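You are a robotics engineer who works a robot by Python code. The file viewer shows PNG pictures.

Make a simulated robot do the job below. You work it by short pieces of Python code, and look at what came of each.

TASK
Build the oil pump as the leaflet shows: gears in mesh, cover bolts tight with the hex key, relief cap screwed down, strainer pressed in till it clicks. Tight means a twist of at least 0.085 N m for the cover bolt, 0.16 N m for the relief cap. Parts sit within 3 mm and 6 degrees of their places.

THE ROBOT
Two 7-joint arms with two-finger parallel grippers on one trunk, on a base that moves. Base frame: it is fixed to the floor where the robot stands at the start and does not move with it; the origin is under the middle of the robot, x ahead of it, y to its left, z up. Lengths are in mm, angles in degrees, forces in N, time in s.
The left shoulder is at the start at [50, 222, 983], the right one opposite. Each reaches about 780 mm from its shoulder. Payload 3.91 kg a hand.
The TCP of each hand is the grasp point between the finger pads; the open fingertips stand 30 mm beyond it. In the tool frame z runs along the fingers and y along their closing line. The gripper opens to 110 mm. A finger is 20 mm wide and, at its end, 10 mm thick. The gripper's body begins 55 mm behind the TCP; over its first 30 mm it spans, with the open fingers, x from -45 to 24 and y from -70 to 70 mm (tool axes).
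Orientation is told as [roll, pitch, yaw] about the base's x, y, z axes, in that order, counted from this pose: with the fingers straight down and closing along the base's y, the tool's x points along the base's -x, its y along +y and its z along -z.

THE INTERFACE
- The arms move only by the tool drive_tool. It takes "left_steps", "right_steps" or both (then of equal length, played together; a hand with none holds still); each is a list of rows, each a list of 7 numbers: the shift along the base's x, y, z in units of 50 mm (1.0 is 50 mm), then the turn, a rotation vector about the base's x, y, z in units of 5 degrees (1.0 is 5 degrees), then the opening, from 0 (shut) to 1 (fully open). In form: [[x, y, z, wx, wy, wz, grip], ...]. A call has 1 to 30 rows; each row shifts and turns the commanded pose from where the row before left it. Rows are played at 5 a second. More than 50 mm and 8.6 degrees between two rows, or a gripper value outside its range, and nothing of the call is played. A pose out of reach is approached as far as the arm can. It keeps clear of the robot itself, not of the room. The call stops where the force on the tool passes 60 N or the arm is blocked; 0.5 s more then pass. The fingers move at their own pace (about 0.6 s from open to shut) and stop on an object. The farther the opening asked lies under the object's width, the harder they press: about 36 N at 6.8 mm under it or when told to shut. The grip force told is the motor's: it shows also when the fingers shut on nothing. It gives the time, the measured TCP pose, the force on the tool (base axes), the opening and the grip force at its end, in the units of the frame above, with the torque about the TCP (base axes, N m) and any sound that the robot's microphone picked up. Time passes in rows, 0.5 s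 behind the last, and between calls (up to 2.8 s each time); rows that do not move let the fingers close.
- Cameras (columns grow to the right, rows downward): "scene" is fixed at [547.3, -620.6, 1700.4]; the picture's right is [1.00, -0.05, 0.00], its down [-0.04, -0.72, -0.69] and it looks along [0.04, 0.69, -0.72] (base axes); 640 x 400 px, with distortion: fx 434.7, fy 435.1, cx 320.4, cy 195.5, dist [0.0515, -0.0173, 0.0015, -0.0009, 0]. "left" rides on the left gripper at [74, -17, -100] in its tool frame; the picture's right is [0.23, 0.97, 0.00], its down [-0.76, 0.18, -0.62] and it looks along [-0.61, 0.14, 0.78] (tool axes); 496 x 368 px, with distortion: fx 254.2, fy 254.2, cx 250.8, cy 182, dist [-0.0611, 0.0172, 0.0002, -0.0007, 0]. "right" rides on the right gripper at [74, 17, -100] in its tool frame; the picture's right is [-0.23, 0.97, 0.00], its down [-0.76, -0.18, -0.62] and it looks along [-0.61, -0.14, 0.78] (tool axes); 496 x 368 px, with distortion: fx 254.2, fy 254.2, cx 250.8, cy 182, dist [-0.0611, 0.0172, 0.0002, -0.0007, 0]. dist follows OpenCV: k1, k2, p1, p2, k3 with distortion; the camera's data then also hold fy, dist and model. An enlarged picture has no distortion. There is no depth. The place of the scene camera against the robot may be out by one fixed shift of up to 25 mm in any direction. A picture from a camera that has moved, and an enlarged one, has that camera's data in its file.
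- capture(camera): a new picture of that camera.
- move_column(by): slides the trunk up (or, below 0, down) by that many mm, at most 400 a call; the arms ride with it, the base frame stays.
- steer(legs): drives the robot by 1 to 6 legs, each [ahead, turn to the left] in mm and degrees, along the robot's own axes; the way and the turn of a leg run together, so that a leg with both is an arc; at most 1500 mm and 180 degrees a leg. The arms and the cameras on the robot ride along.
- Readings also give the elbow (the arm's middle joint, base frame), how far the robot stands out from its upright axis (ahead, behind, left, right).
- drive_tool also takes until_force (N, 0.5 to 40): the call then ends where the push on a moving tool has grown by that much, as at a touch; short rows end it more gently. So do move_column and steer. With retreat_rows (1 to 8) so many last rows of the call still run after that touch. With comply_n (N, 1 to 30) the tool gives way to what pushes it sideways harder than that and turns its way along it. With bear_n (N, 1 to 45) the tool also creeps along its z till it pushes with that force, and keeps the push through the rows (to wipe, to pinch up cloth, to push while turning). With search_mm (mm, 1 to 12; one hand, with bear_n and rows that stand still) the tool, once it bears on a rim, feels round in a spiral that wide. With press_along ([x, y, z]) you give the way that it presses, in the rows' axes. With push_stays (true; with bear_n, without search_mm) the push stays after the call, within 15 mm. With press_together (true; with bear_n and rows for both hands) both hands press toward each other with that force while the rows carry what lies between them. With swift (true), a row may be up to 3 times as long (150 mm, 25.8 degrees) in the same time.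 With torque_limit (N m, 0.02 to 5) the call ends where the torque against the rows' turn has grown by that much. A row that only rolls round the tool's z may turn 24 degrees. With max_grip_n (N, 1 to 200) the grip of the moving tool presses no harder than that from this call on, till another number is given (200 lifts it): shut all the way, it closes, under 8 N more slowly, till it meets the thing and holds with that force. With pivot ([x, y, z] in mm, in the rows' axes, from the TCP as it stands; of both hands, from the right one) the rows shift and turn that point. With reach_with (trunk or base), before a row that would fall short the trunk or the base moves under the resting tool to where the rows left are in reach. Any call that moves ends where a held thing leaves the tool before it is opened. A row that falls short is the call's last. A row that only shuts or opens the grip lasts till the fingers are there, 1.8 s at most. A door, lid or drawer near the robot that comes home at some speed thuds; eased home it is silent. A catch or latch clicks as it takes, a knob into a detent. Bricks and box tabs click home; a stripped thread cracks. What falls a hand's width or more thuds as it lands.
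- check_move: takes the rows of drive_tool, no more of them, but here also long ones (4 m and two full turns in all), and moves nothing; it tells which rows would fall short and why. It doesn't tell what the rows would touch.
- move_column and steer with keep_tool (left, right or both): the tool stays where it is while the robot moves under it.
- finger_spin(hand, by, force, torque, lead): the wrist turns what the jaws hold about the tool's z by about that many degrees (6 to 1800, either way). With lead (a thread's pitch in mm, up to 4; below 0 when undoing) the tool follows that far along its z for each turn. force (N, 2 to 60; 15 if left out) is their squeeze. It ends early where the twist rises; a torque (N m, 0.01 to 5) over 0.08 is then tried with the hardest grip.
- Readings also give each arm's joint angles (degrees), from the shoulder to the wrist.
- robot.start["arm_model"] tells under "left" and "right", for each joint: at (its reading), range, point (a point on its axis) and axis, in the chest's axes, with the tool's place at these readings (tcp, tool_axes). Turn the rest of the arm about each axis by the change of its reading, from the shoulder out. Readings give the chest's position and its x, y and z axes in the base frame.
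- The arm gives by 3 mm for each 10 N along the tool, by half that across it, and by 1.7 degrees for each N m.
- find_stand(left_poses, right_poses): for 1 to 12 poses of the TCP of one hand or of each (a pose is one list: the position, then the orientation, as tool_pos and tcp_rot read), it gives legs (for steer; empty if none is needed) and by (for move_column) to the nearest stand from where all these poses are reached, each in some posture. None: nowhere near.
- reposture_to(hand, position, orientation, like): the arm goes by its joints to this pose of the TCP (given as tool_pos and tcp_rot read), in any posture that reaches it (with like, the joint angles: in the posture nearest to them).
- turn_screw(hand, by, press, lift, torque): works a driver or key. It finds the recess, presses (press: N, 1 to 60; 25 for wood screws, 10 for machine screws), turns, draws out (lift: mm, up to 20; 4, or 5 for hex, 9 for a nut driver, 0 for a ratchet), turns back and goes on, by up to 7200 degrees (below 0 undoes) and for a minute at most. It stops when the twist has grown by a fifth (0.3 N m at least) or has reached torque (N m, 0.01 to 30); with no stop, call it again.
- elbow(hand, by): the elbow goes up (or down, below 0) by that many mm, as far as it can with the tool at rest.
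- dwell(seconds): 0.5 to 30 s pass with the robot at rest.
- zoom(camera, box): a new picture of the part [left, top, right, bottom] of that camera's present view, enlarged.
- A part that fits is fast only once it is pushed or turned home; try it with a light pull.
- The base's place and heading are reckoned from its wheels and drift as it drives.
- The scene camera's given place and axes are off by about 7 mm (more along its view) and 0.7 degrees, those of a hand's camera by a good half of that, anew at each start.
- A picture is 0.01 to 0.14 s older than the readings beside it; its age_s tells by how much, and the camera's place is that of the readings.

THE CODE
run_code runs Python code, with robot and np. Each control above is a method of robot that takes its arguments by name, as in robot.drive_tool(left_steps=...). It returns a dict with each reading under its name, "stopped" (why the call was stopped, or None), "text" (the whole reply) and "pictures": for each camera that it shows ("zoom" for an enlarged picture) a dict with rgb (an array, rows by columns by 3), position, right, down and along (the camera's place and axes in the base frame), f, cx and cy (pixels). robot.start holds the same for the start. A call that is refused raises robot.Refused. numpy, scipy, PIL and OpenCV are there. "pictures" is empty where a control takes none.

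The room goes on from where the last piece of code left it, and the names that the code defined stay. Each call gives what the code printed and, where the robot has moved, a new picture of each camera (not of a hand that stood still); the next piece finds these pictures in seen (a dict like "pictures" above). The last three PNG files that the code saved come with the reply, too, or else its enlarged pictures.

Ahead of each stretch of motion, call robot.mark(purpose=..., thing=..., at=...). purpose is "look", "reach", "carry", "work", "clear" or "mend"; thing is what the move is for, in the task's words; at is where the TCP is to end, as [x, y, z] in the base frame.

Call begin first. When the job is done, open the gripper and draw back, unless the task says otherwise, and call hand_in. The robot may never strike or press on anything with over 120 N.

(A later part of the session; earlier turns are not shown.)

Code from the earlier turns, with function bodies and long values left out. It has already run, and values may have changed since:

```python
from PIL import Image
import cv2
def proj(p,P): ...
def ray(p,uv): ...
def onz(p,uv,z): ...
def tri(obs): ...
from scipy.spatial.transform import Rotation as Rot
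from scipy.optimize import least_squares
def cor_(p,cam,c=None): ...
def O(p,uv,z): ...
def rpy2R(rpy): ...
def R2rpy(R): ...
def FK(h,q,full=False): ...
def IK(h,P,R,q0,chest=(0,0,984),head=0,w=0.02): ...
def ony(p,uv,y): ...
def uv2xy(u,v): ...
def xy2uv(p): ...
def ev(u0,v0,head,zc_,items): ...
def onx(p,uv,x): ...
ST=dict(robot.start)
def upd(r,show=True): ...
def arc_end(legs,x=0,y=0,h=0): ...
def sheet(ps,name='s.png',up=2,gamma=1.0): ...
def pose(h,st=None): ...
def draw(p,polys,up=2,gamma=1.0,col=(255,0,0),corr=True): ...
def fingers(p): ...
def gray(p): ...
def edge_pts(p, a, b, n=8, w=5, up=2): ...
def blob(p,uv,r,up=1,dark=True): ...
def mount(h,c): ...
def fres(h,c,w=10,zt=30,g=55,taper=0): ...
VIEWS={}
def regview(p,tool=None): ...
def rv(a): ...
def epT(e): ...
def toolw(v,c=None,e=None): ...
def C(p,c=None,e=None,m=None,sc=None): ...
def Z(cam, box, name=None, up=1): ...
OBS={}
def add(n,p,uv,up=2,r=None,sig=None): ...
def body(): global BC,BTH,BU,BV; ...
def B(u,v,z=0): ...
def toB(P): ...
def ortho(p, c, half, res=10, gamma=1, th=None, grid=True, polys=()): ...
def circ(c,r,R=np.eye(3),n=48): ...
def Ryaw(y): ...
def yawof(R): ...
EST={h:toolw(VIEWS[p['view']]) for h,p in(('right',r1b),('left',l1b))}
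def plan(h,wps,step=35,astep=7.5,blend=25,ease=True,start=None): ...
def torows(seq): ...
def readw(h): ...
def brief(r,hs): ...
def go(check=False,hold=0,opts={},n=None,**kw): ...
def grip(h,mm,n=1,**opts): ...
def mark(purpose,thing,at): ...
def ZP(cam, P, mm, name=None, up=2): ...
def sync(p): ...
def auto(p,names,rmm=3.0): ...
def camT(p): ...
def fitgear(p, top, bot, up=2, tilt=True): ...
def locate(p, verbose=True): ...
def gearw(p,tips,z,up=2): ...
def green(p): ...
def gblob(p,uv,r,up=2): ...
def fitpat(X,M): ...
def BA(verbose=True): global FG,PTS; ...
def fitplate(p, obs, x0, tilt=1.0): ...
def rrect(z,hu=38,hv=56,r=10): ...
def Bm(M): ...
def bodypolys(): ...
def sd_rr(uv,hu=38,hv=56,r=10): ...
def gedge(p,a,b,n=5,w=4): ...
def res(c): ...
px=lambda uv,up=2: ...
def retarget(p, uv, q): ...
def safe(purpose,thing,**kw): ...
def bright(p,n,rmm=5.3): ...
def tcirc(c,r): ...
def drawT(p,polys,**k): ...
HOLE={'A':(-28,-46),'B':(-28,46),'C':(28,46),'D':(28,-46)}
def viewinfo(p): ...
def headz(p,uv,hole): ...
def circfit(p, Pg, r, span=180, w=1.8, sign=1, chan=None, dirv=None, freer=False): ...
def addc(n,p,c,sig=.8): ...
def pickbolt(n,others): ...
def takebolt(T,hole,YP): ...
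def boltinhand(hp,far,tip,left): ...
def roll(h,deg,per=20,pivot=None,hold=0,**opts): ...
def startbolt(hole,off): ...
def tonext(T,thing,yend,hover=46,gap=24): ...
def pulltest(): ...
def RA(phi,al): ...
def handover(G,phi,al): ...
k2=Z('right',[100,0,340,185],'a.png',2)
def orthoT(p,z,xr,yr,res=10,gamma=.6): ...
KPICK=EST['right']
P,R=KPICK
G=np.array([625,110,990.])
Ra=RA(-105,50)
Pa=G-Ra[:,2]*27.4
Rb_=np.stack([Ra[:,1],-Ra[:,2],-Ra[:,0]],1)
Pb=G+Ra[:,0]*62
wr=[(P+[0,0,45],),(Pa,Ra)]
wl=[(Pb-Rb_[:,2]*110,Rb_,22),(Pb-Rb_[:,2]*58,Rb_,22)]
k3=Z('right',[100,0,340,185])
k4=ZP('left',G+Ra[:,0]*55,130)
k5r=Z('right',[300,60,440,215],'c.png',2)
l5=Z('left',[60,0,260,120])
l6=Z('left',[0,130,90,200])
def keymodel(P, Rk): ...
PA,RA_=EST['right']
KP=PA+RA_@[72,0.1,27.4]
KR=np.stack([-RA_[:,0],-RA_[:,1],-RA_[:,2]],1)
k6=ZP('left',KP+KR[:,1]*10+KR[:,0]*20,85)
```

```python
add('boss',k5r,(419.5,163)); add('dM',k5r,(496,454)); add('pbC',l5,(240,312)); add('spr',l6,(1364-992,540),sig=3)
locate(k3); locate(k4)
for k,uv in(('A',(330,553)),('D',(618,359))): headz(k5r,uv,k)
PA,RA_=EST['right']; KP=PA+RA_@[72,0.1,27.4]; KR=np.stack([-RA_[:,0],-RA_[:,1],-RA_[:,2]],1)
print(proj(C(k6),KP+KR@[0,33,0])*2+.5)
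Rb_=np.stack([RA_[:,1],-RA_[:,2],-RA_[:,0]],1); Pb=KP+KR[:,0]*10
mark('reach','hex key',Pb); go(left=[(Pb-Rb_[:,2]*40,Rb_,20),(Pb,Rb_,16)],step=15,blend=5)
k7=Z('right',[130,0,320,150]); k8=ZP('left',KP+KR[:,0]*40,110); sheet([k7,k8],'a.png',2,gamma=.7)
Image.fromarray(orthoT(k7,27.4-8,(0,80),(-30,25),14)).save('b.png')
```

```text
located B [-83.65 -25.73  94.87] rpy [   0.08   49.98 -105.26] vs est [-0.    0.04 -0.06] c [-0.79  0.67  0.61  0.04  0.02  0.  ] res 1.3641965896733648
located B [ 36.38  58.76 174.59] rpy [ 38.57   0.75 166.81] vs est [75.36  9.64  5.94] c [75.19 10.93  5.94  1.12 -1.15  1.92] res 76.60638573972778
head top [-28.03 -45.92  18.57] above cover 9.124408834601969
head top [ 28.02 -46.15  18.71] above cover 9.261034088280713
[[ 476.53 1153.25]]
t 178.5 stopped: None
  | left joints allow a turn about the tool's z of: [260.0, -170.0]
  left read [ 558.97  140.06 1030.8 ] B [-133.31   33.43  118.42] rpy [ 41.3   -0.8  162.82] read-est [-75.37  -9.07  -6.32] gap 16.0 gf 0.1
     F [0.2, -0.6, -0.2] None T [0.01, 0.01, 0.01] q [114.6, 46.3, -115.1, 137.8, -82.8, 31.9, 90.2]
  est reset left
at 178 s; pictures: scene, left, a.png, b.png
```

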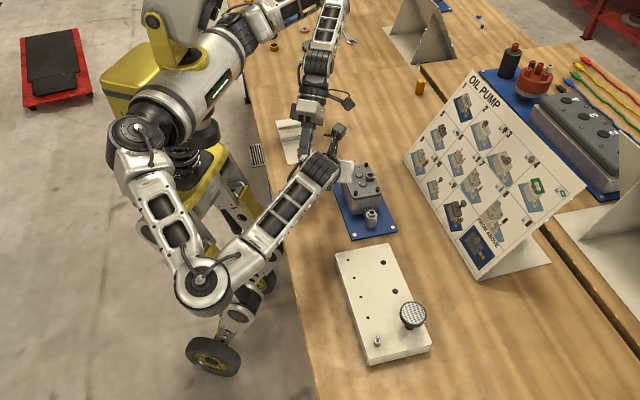

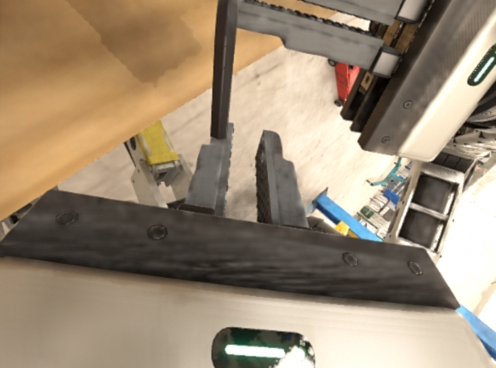

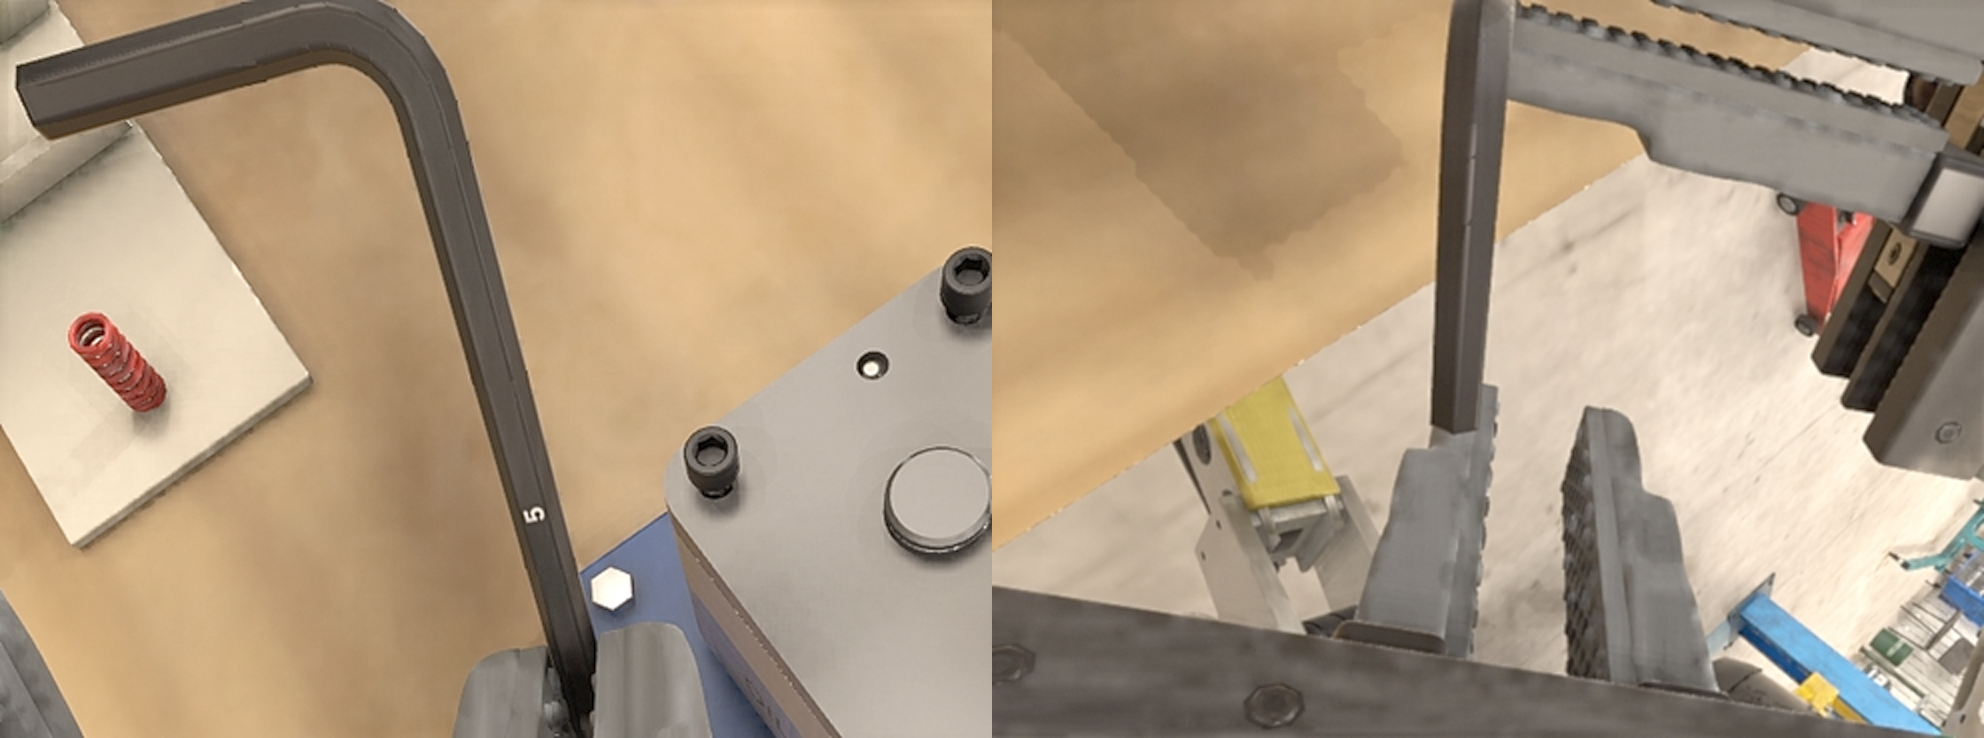

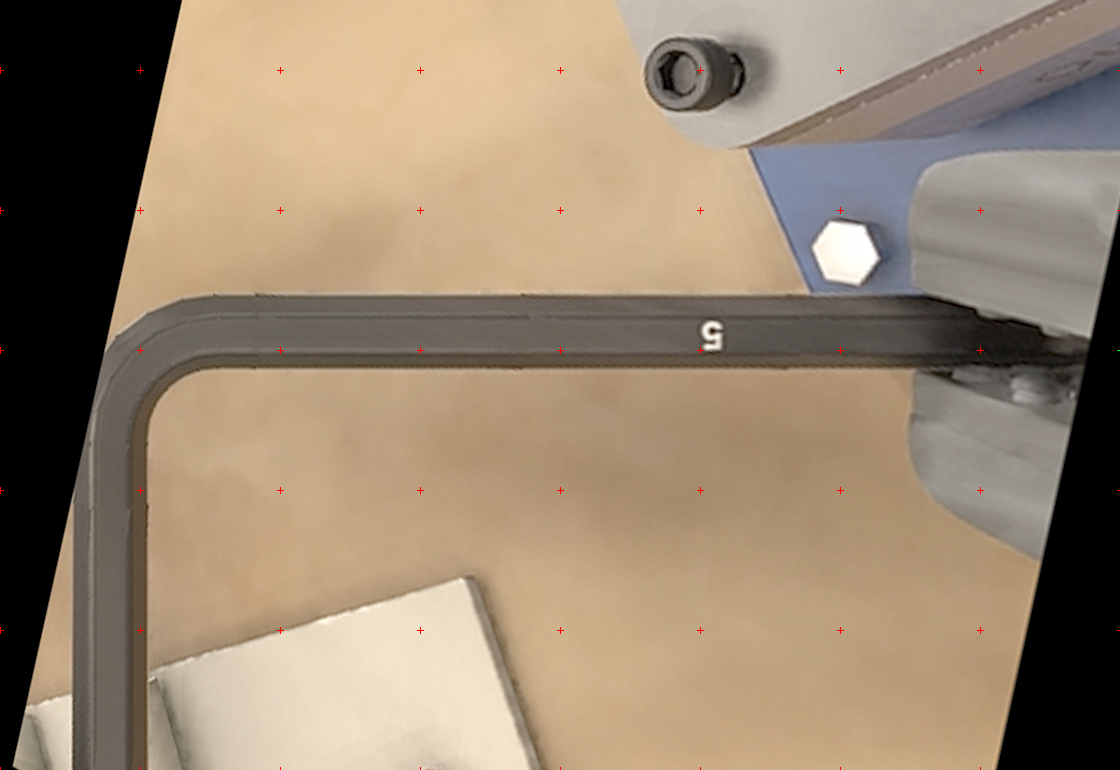

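```python
OBS['pbC'].pop(); add('pbB',l5,(240,312)); VIEWS[k4['view']]['c']=np.zeros(6)
_locate=locate
def locate(p,verbose=True):
    v=VIEWS[p['view']]; c0=v['c'].copy(); e0=EST[p['cam']]
    _locate(p,verbose)
    if np.abs(v['c'][:3]).max()>3.5 or np.abs(v['c'][3:]).max()>.4:
        v['c']=c0; EST[p['cam']]=e0; raise RuntimeError('locate is implausible')
locate(k4); print(proj(C(k6),KP+KR@[0,33,0])*2+.5)
sync(k8); viewinfo(k8); P,R=EST['left']; print('left in key frame',KR.T@(P-KP))
Image.fromarray(draw(k8,keymodel(KP,KR),gamma=.7)).save('c.png')
W=Pb+KR[:,1]*52
safe('mend','hex key',left=[(W,Rb_,22)],step=12)
k8=ZP('left',KP+KR[:,1]*25,70); viewinfo(k8); Image.fromarray(draw(k8,keymodel(KP,KR),gamma=.7)).save('a.png')
P,R=toolw(VIEWS[k8['view']]); print('left in key frame',KR.T@(P-KP),np.degrees(Rot.from_matrix(Rb_.T@R).as_rotvec()))
```

```text
located B [-39.83  63.03 168.32] rpy [ 39.89  -0.13 164.93] vs est [86.89 45.45 49.9 ] c [-0.43  0.56 -0.33  0.03  0.01  0.04] res 1.4921390442540694
[[442.35 715.69]]
view tool [-133.31   33.43  118.42] cam [-134.03   32.84  119.92] avg [-133.67   33.13  119.17] [ 41.26  -0.81 162.83]
left in key frame [32.92 70.49 18.74]
t 180.0 stopped: None
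  | left joints allow a turn about the tool's z of: [250.0, -130.0]
  left read [ 584.05  162.34 1036.9 ] B [-104.73   50.99  124.52] rpy [ 40.3    0.1  164.42] read-est [-0.13 -0.54 -0.17] gap 21.8 gf 0.0
     F [-0.5, 0.3, -0.1] None T [-0.03, 0.01, 0.02] q [115.2, 53.3, -115.7, 137.0, -77.5, 35.8, 81.0]
view tool [-104.73   50.99  124.52] cam [-104.12   51.31  125.23] avg [-104.42   51.15  124.88] [ 40.4   -0.04 164.41]
left in key frame [10.03 51.78  0.34] [-0.39 -0.24  0.14]
at 180 s; pictures: scene, left, c.png, a.png
```

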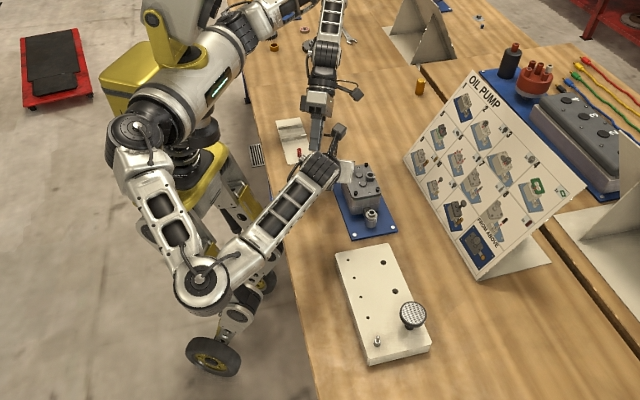

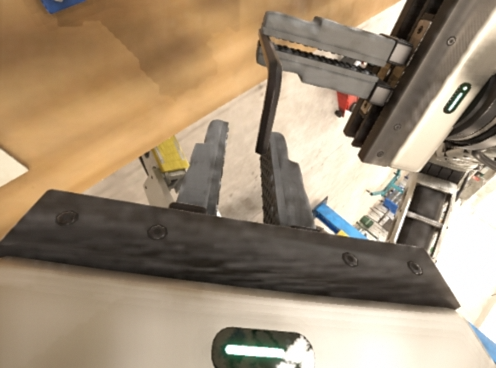

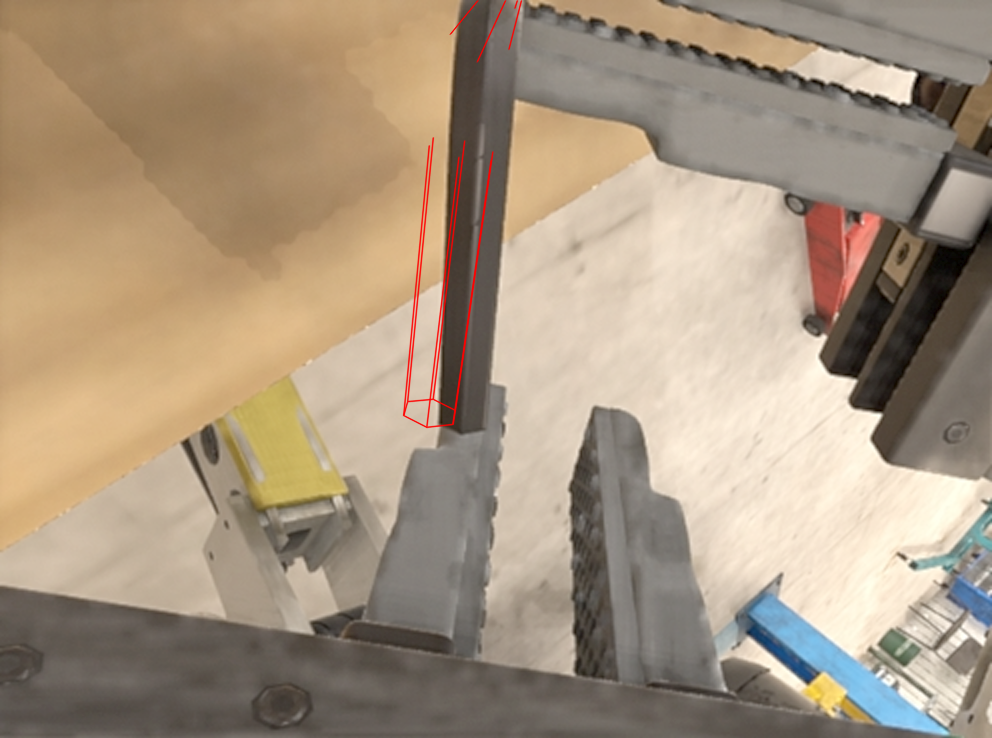

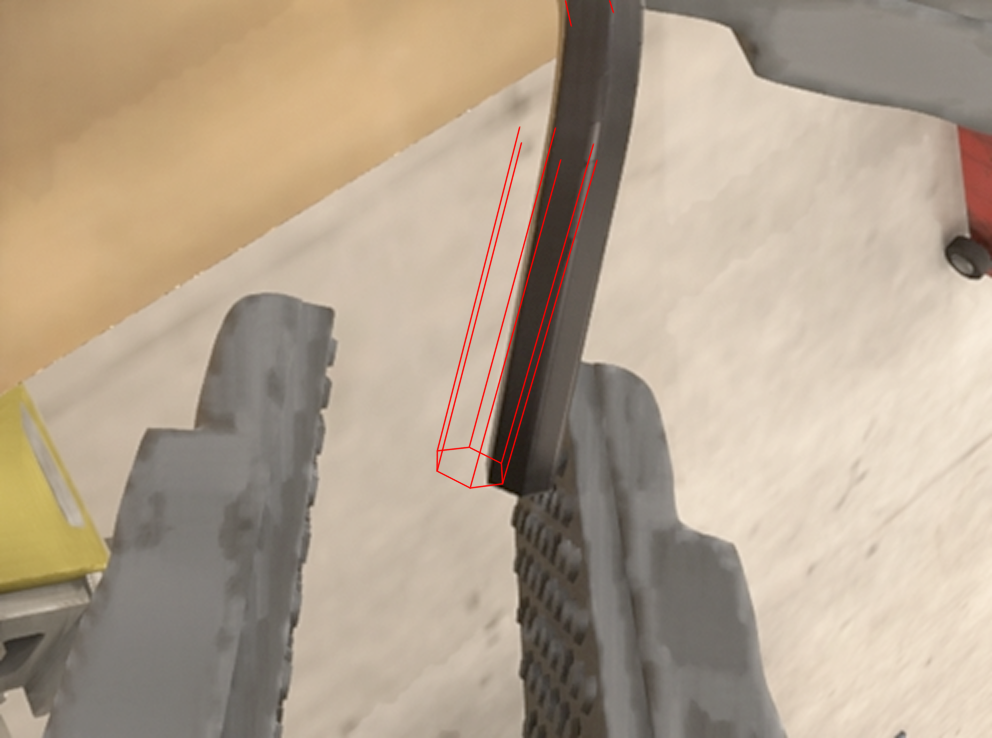

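```python
k9=Z('right',[100,0,340,185]); k10=Z('left',[190,10,350,165])
sheet([draw(k9,keymodel(KP,KR),gamma=.8),draw(k10,keymodel(KP,KR),gamma=.8)],'a.png',1)
sheet([k9,k10],'b.png',2,gamma=.7)
viewinfo(k9); print(k9['view']==k3['view'])
```

```text
view tool [-83.13 -26.47  95.12] cam [-82.87 -26.61  93.4 ] avg [-83.65 -25.73  94.87] [   0.08   49.98 -105.26]
True
at 180 s; pictures: a.png, b.png
```

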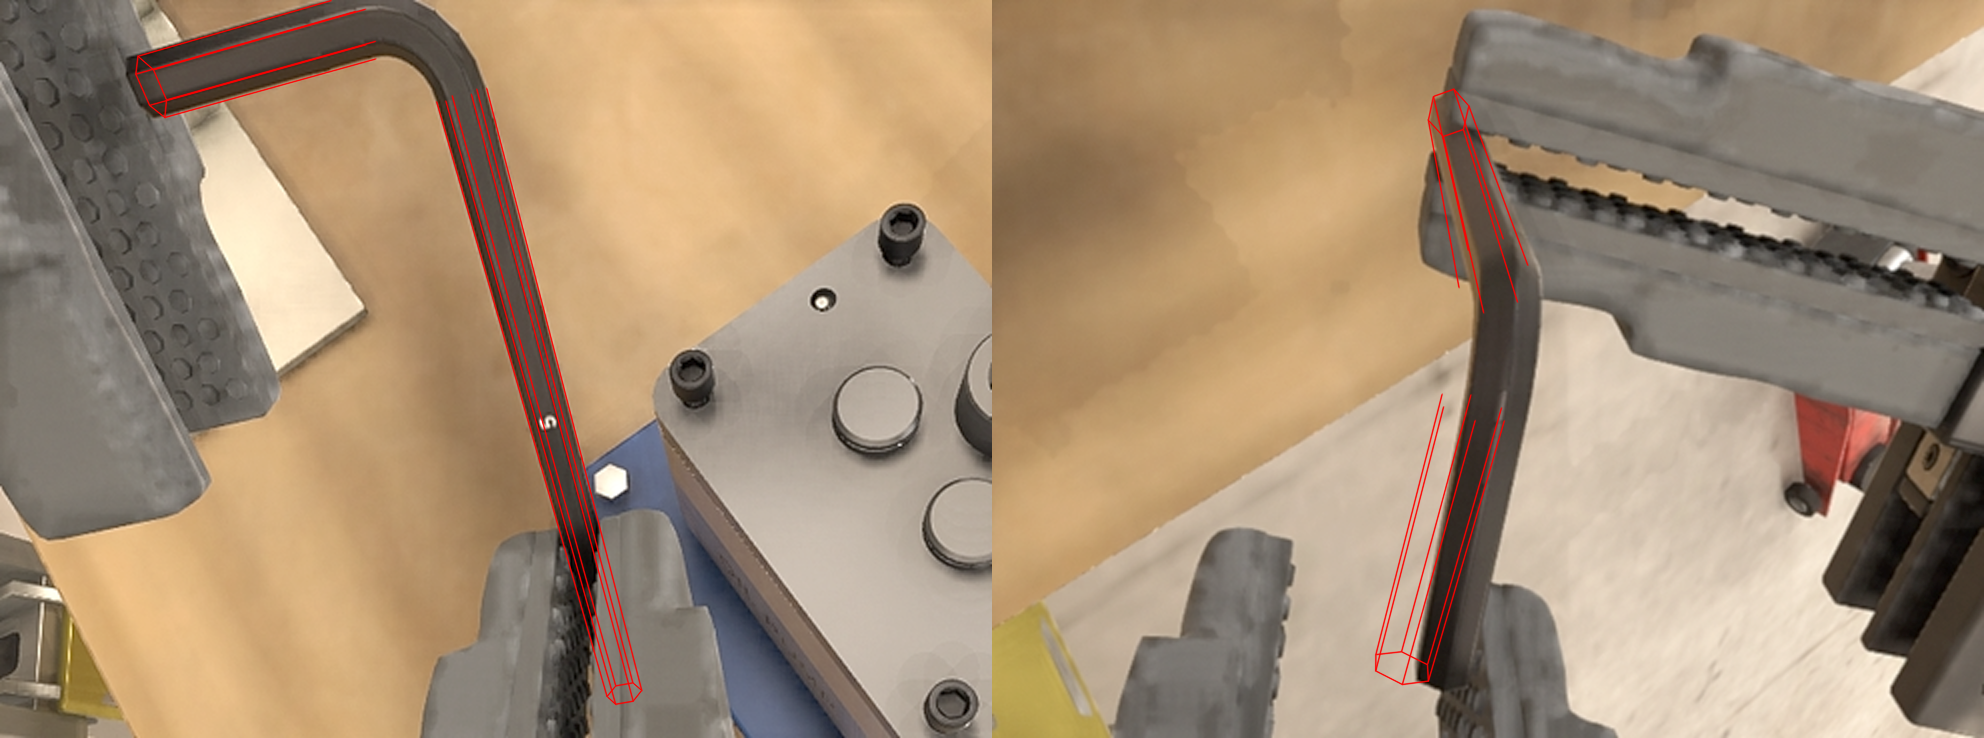

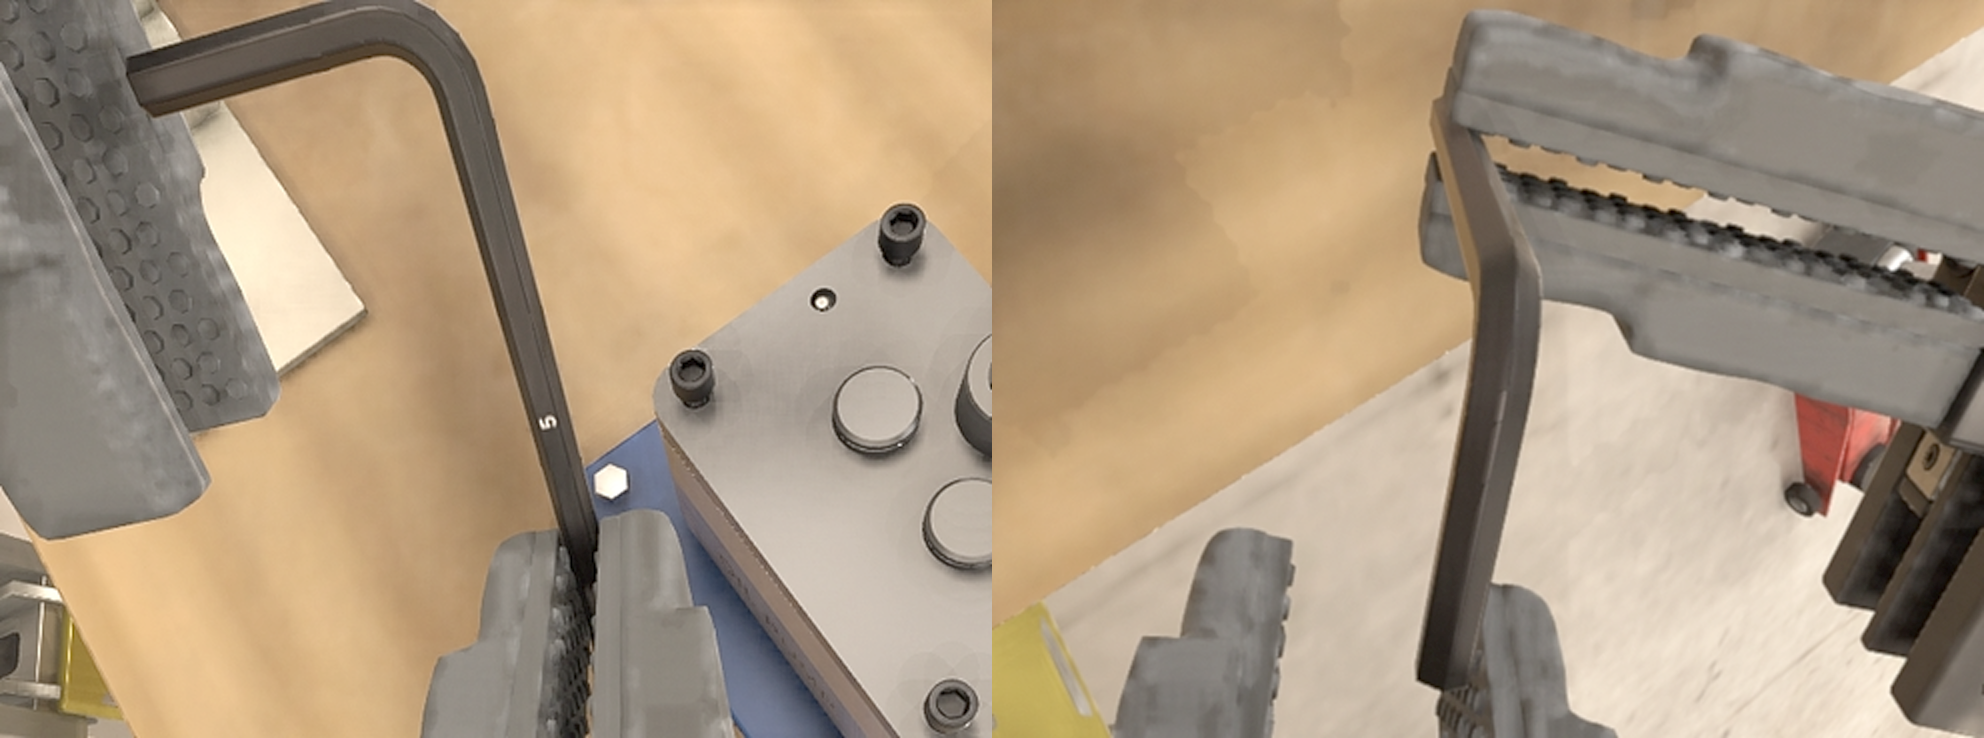

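```python
HEX=np.radians(np.arange(0,360,60))
def silres(q,pts,P,ax,e1,e2):
    r=[]
    for uv in pts:
        n=np.cross(ray(q,uv),ax); n/=np.linalg.norm(n); h=np.abs(2.85*(np.cos(HEX)*(n@e1)+np.sin(HEX)*(n@e2))).max()
        r.append(abs(n@(P-q['position']))-h)
    return r
def keyfit(obs,P0,R0,cams,prior=(1,1,1,3,3,3),pts=()):
    def res(x):
        P=P0+R0@x[:3]; R=R0@rv(x[3:]); r=[]
        for (leg,e),q in zip(obs,cams):
            r+=silres(q,e,P,R[:,0],R[:,1],R[:,2]) if leg=='L' else silres(q,e,P,R[:,1],R[:,0],R[:,2])
        r=list(np.array(r)/.15)
        for q,uv,M in pts: r+=list((proj(q,P+R@M)[0]-uv)/1.)
        return np.r_[r,x/np.array(prior)]
    s=least_squares(res,np.zeros(6),loss='soft_l1'); print('keyfit',s.x,'rms',np.sqrt(np.mean(s.fun[:-6]**2))); return P0+R0@s.x[:3],R0@rv(s.x[3:])
e=lambda p,a,b,n=4: edge_pts(p,a,b,n,3)
ob=[('L',e(k9,(447,130),(535,440))),('L',e(k9,(497,130),(572,430))),('S',e(k9,(235,98),(340,64))),('S',e(k9,(200,38),(310,6))),
    ('S',e(k10,(476,400),(433,650))),('S',e(k10,(538,400),(505,560))),('L',e(k10,(456,200),(474,262)))]
KP,KR=keyfit(ob,KP,KR,[C(k9)]*4+[C(k10)]*3,prior=(1,1,3,8,4,1))
sheet([draw(k9,keymodel(KP,KR),gamma=.8),draw(k10,keymodel(KP,KR),gamma=.8)],'a.png',1)
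sync(k10); P,R=EST['left']; print('left in key frame',KR.T@(P-KP))
g=ST['left_finger_gap']/2
Image.fromarray(draw(k9,[np.array([[10,s*g,0],[10,s*g,30],[-10,s*g,30],[-10,s*g,0]])@R.T+P for s in(-1,1)],gamma=.8)).save('b.png')
```

```text
keyfit [-0.21 -0.06  1.02  5.05  0.8  -0.01] rms 0.4356960405645783
left in key frame [10.28 51.59 -5.1 ]
at 180 s; pictures: a.png, b.png
```

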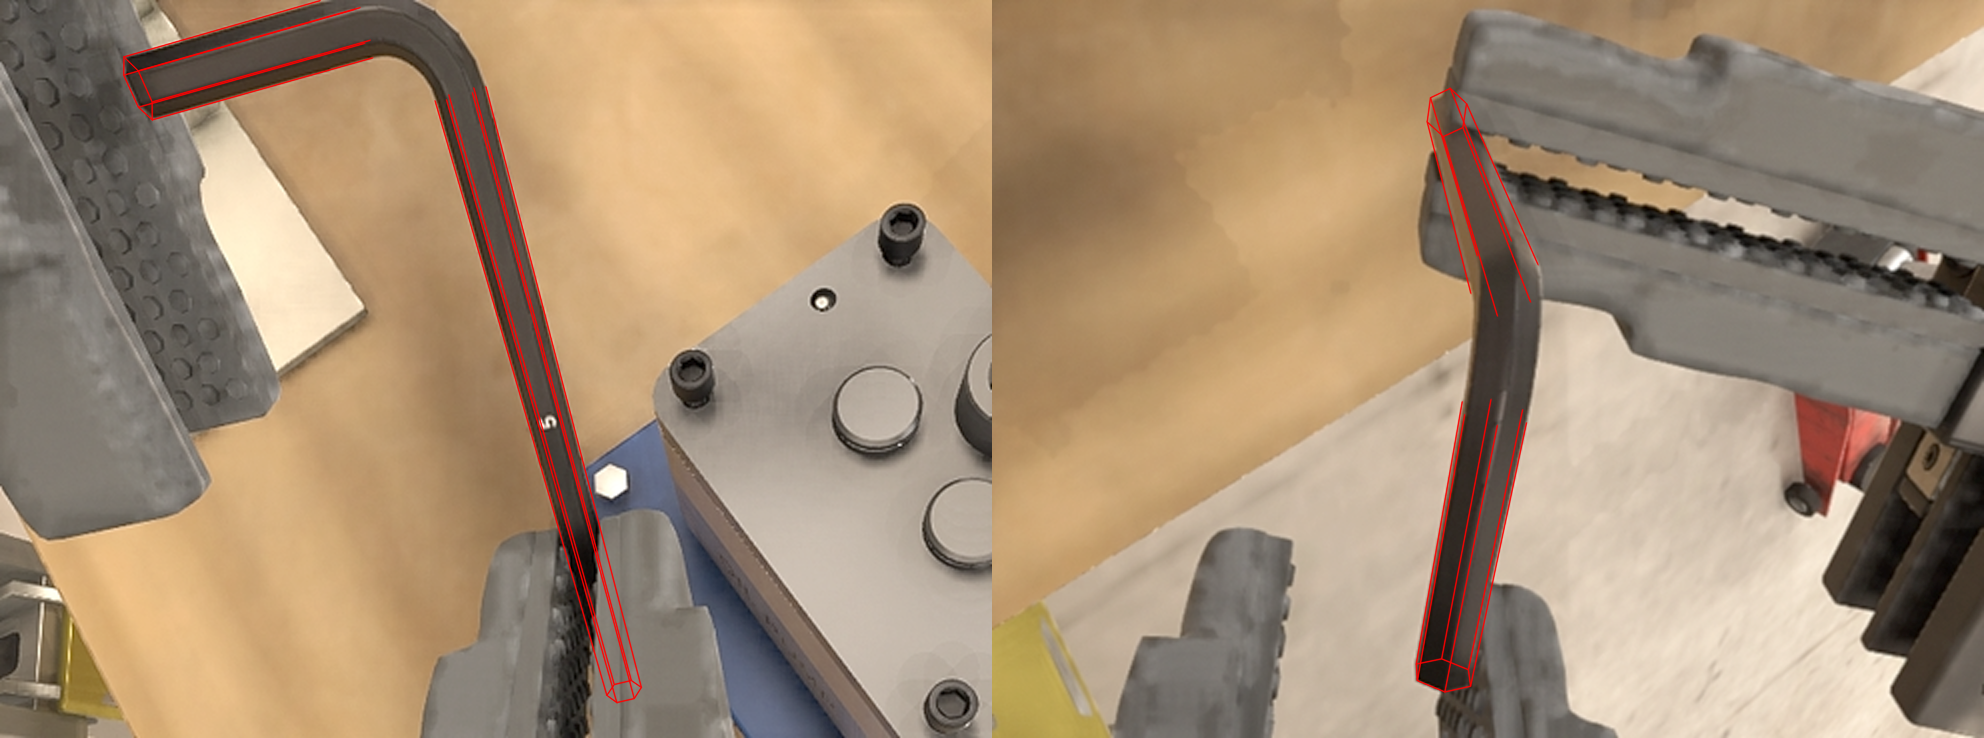

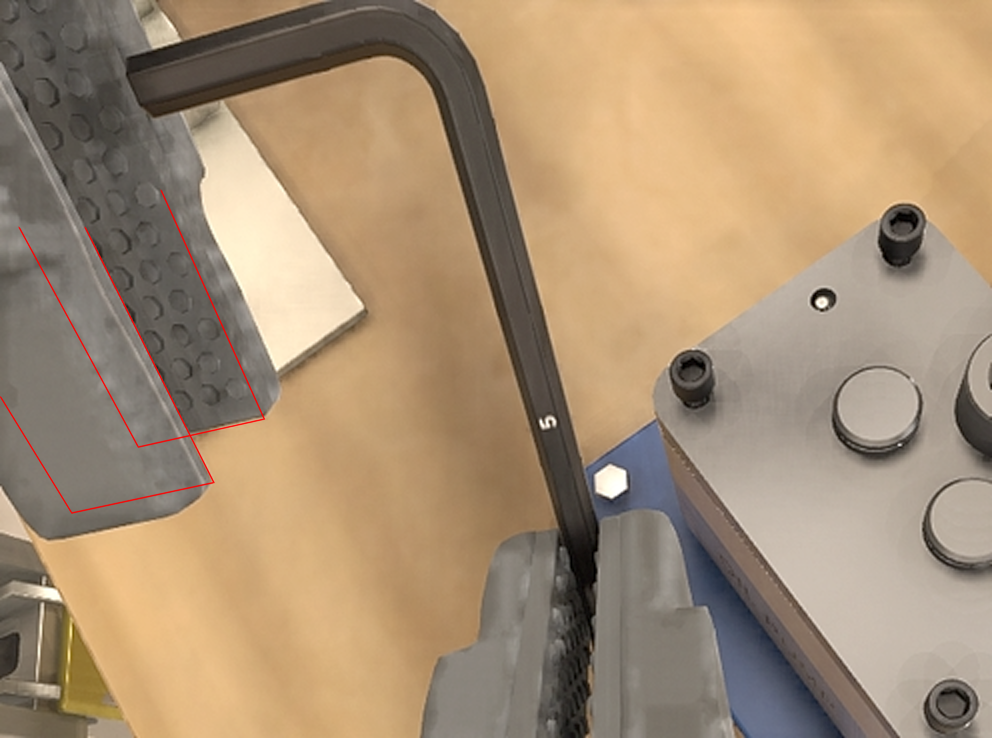

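```python
Rb_=np.stack([-KR[:,1],KR[:,2],KR[:,0]],1); print(np.linalg.det(Rb_)); Pb=KP+KR[:,0]*10
safe('reach','hex key',left=[(Pb+KR[:,1]*42,Rb_,22),(Pb,Rb_,16)],step=13,blend=5)
k7=Z('right',[130,0,320,150]); k8=ZP('left',KP+KR[:,0]*45,110); viewinfo(k8)
P,R=toolw(VIEWS[k8['view']]); print('left in key frame',KR.T@(P-KP),np.degrees(Rot.from_matrix(Rb_.T@R).as_rotvec()))
g=ST['left_finger_gap']/2
sheet([draw(k7,keymodel(KP,KR)+[np.array([[10,s*g,0],[10,s*g,30],[-10,s*g,30],[-10,s*g,0]])@R.T+P for s in(-1,1)],gamma=.8),draw(k8,keymodel(KP,KR),gamma=.7)],'a.png',1)
```

```text
0.9999999999999986
t 181.8 stopped: None
  | left joints allow a turn about the tool's z of: [250.0, -130.0]
  left read [ 635.02  148.57 1036.5 ] B [-56.94  28.54 124.12] rpy [ 38.8   -3.   168.62] read-est [ 0.78 -0.03 -1.34] gap 15.5 gf 0.1
     F [0.8, 0.1, -0.4] None T [-0.01, 0.0, -0.02] q [111.9, 50.5, -112.8, 125.7, -69.3, 40.1, 74.9]
view tool [-56.94  28.54 124.12] cam [-56.9   28.97 125.64] avg [-56.92  28.76 124.88] [ 38.68  -3.07 168.59]
left in key frame [10.21 -0.74 -0.6 ] [0.43 0.08 0.05]
at 182 s; pictures: scene, left, a.png
```

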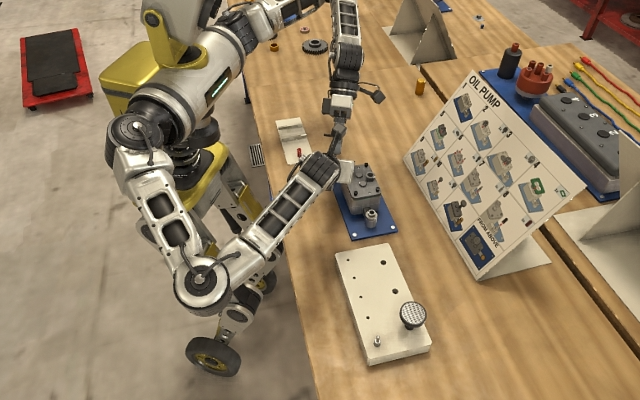

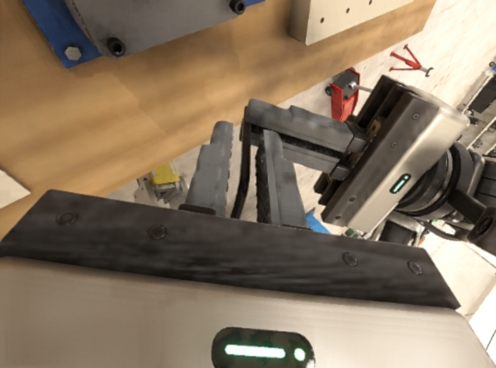

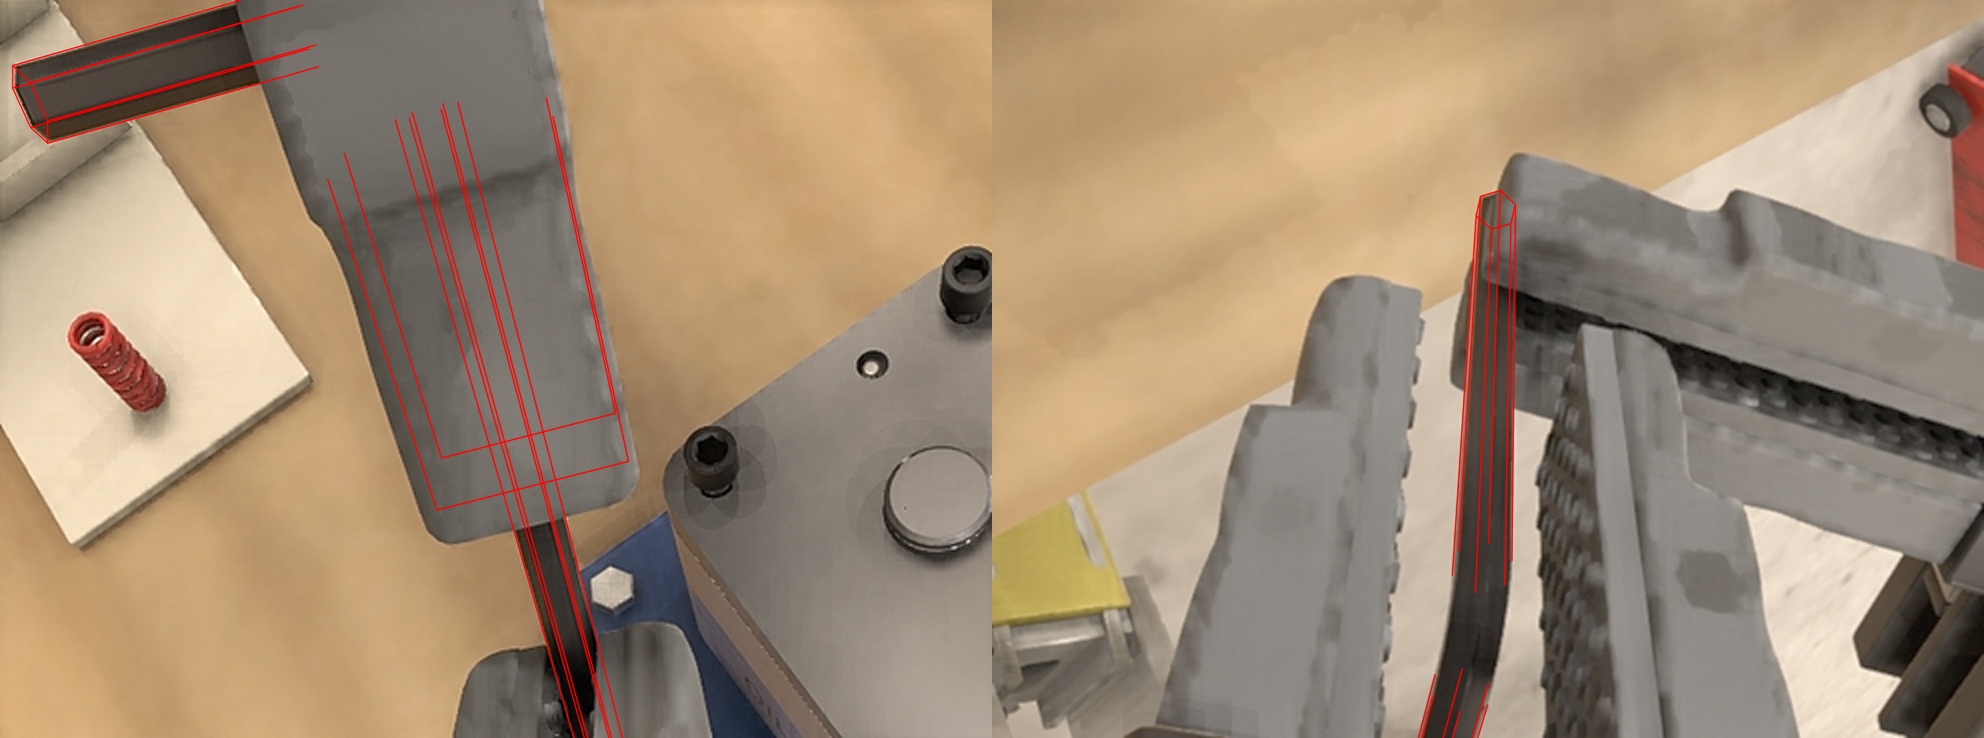

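```python
def inB(p,uv,y):
    q=C(p); o=R.T@(q['position']-P); d=R.T@ray(q,uv); return o+d*(y-o[1])/d[1]
eL=edge_pts(k7,(362,310),(415,490),4,4); eR=edge_pts(k7,(595,290),(632,445),4,4)
for y in(g+3,g+6,g+9): print(y,[inB(k7,u,y)[[0,2]] for u in eL],[inB(k7,u,y)[[0,2]] for u in eR])
print(R.T@(C(k7)['position']-P))
print('key axis in B',R.T@(KP-P),R.T@(KP+KR[:,0]*92-P))
```

```text
10.75 [array([-10.89,   9.98]), array([-11.2 ,  15.17]), array([-11.25,  20.68]), array([-11.25,  26.55])] [array([10.48, 13.29]), array([10.86, 17.79]), array([10.81, 22.53]), array([10.84, 27.53])]
13.75 [array([-10.4,   9.4]), array([-10.7 ,  14.45]), array([-10.76,  19.82]), array([-10.76,  25.54])] [array([10.42, 12.62]), array([10.79, 17.01]), array([10.74, 21.62]), array([10.77, 26.49])]
16.75 [array([-9.92,  8.81]), array([-10.21,  13.74]), array([-10.26,  18.96]), array([-10.26,  24.53])] [array([10.36, 11.95]), array([10.72, 16.22]), array([10.67, 20.71]), array([10.69, 25.46])]
[  8.08 127.7  -12.83]
key axis in B [ -0.72   0.52 -10.22] [-0.85  1.22 81.78]
at 182 s; pictures: none, as the robot has not moved
```

```python
sync(k8); P,R=EST['left']
mark('reach','hex key',P); go(left=[(P+R@[-.75,.65,0],None,12)],ease=False)
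grip('left',0,max_grip_n=200)
k8=ZP('left',KP+KR[:,0]*45,110); k7=Z('right',[130,0,320,150]); sheet([k7,k8],'a.png',2,gamma=.7)
print(ST['right_wrist_force'],ST['right_torque'])
```

```text
t 182.3 stopped: None
  | left joints allow a turn about the tool's z of: [250.0, -130.0]
  left read [ 633.53  148.69 1037.5 ] B [-58.39  28.93 125.12] rpy [ 38.8   -3.   168.52] read-est [-0.66  0.26 -0.2 ] gap 11.9 gf 0.1
     F [0.4, -0.3, 0.7] None T [-0.02, -0.01, -0.04] q [112.0, 50.3, -112.7, 125.8, -69.4, 40.1, 75.4]
t 182.9 stopped: None
  | left joints allow a turn about the tool's z of: [250.0, -130.0]
  left read [ 633.63  148.69 1037.5 ] B [-58.29  28.91 125.12] rpy [ 38.7   -3.   168.62] read-est [-0.56  0.26 -0.2 ] gap 4.2 gf 35.5
     F [-0.5, 0.2, 0.9] [0.07, -0.16, 0.04] T [0.03, 0.01, 0.01] q [112.1, 50.2, -112.7, 125.8, -69.4, 40.1, 75.5]
[-0.3, 0.3, 1.0] [-0.04, 0.0, 0.0]
at 183 s; pictures: scene, left, a.png
```

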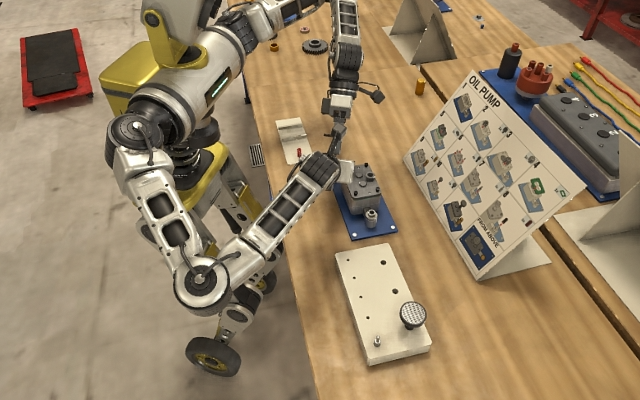

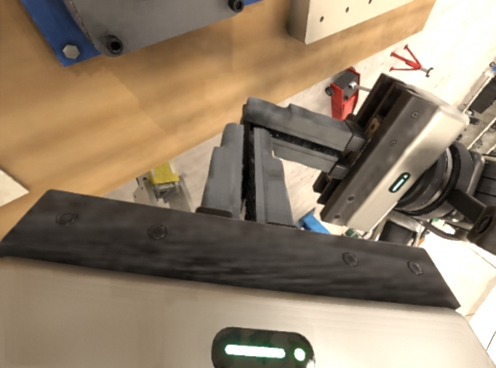

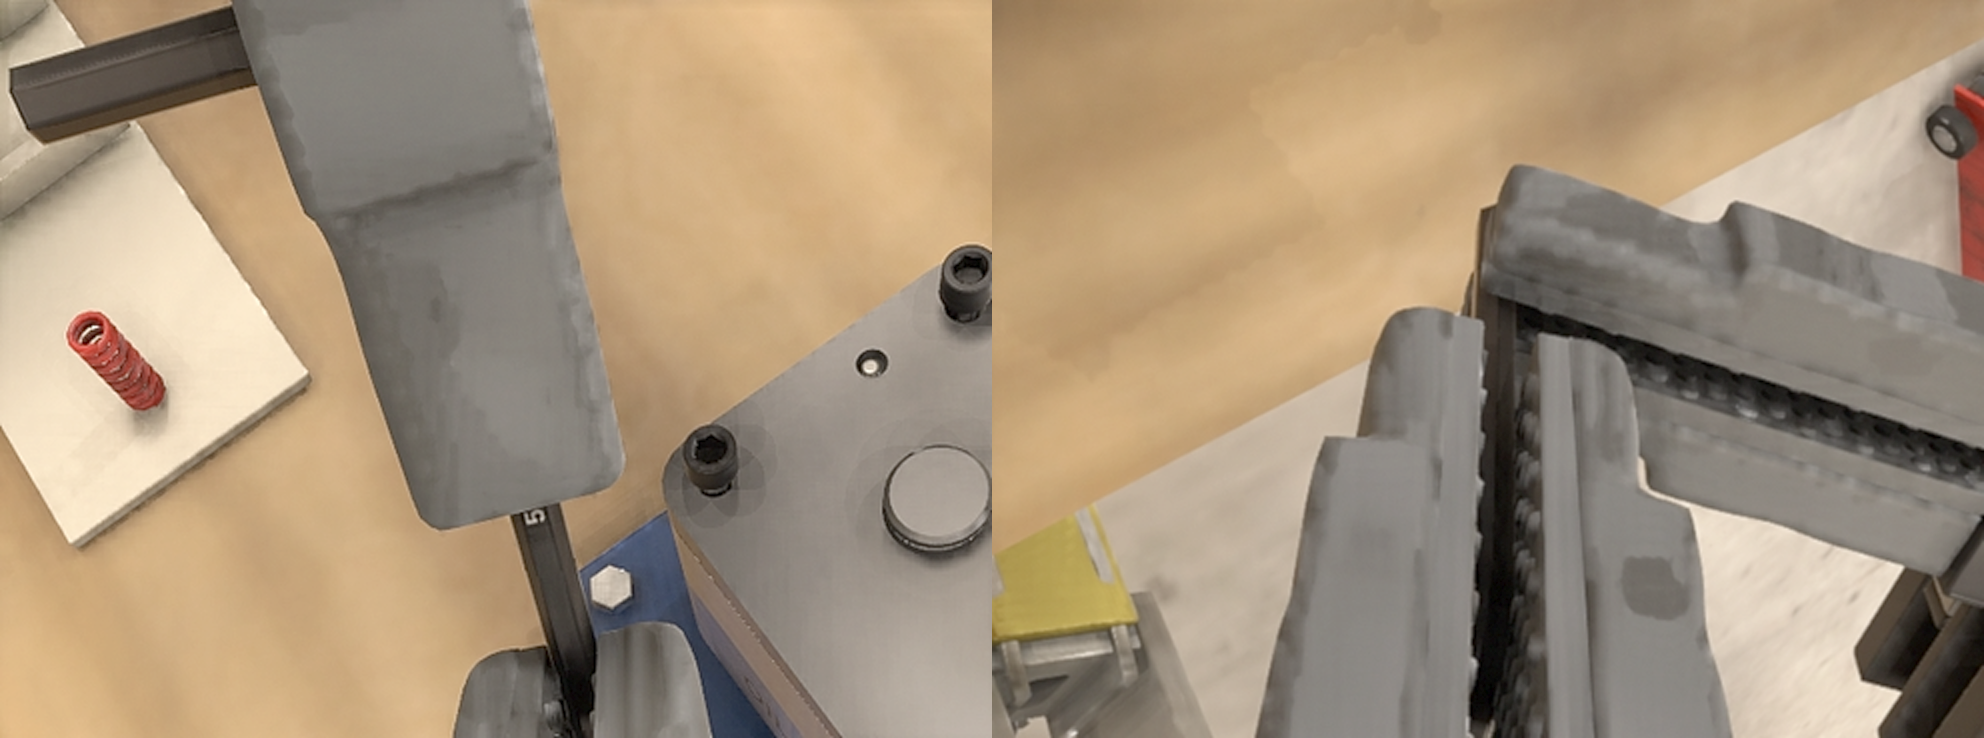

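```python
HO_A=EST['right']; HO_B=EST['left']
PA,RA_=HO_A; mark('clear','hex key',PA-RA_[:,2]*40); grip('right',22)
RPARK=B(-120,-235,135)
HZ={'A':18.6,'B':19.0,'C':17.9,'D':18.7}; KT=82.
P,R=EST['left']; YK=165
wr=[(PA-RA_[:,2]*45,None,22),(PA-RA_[:,2]*45+(RPARK-PA)*.45,None,22),(RPARK,None,22)]
T=B(*HOLE['B'],HZ['B']+KT+6)
go(right=wr[:1],step=18)
safe('carry','hex key',_h='left',right=wr[1:],left=[(T+[0,0,28],YK),(T,YK)],blend=20,astep=6) if False else None
go(right=wr[1:],left=[(T+[0,0,28],YK),(T,YK)],blend=20,astep=6,check=True)
```

```text
t 183.5 stopped: None
  | right joints allow a turn about the tool's z of: [290.0, -140.0]
  right read [ 618.82   89.83 1007.6 ] B [-83.13 -26.47  95.22] rpy [   0.4    49.9  -104.98] read-est [ 0.64 -0.63  0.35] gap 21.5 gf 0.0
     F [0.7, -0.2, -0.4] [0.16, -0.41, -0.03] T [0.0, -0.03, -0.01] q [63.7, 41.2, -68.3, 116.7, -83.3, 56.9, -30.1]
t 184.7 stopped: None
  | right joints allow a turn about the tool's z of: [210.0, -140.0]
  right read [ 610.77   57.57 1037.8 ] B [-96.68 -56.84 125.42] rpy [   0.4    49.9  -104.88] read-est [1.72 0.33 1.61] gap 21.5 gf 0.0
     F [-0.7, 0.3, 0.5] None T [-0.02, -0.02, 0.0] q [65.4, 46.6, -63.9, 117.9, -76.1, 60.8, -33.1]
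9 rows: every row is in reach
at 185 s; pictures: scene, right
```

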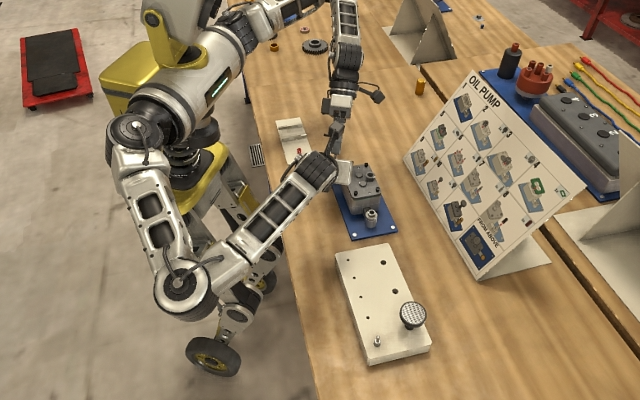

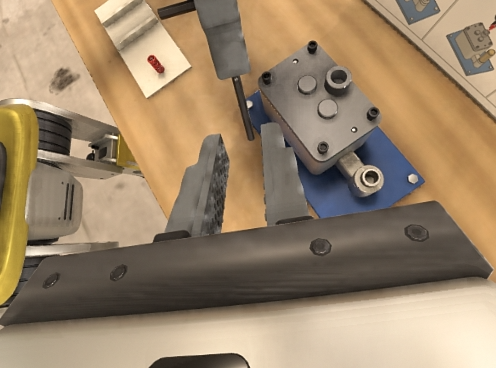

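```python
mark('carry','hex key',T); go(right=wr[1:],left=[(T+[0,0,28],YK),(T,YK)],blend=20,astep=6)
X=B(*HOLE['B'],HZ['B'])
kz=ZP('left',X,50,'a.png'); kb=ZP('left',B(0,0,9),200,'b.png'); ks=ZP('scene',X+[0,0,25],110,'c.png'); viewinfo(kz)
```

```text
t 187.0 stopped: None
  | left joints allow a turn about the tool's z of: [250.0, -110.0]
  | right joints allow a turn about the tool's z of: [250.0, -110.0]
  left read [ 659.41  170.95 1019.  ] B [-29.02  46.34 106.62] rpy [  0.3    0.4  165.02] read-est [-1.07  0.15 -0.38] gap 4.2 gf 36.5
     F [0.7, -0.1, 0.0] None T [-0.01, 0.0, 0.01] q [122.0, 28.2, -118.6, 114.1, -68.3, 68.5, 80.4]
  right read [ 619.62 -121.41 1048.4 ] B [-119.17 -234.62  136.02] rpy [   0.4    49.9  -104.88] read-est [0.75 0.52 1.02] gap 21.5 gf 0.0
     F [-0.2, 0.0, -0.1] None T [0.01, 0.01, -0.01] q [64.8, 59.6, -56.1, 95.5, -57.0, 79.6, -63.8]
view tool [-29.02  46.34 106.62] cam [-29.43  45.87 108.78] avg [-29.23  46.1  107.7 ] [  0.26   0.24 165.02]
at 187 s; pictures: scene, right, left, a.png, b.png, c.png
```

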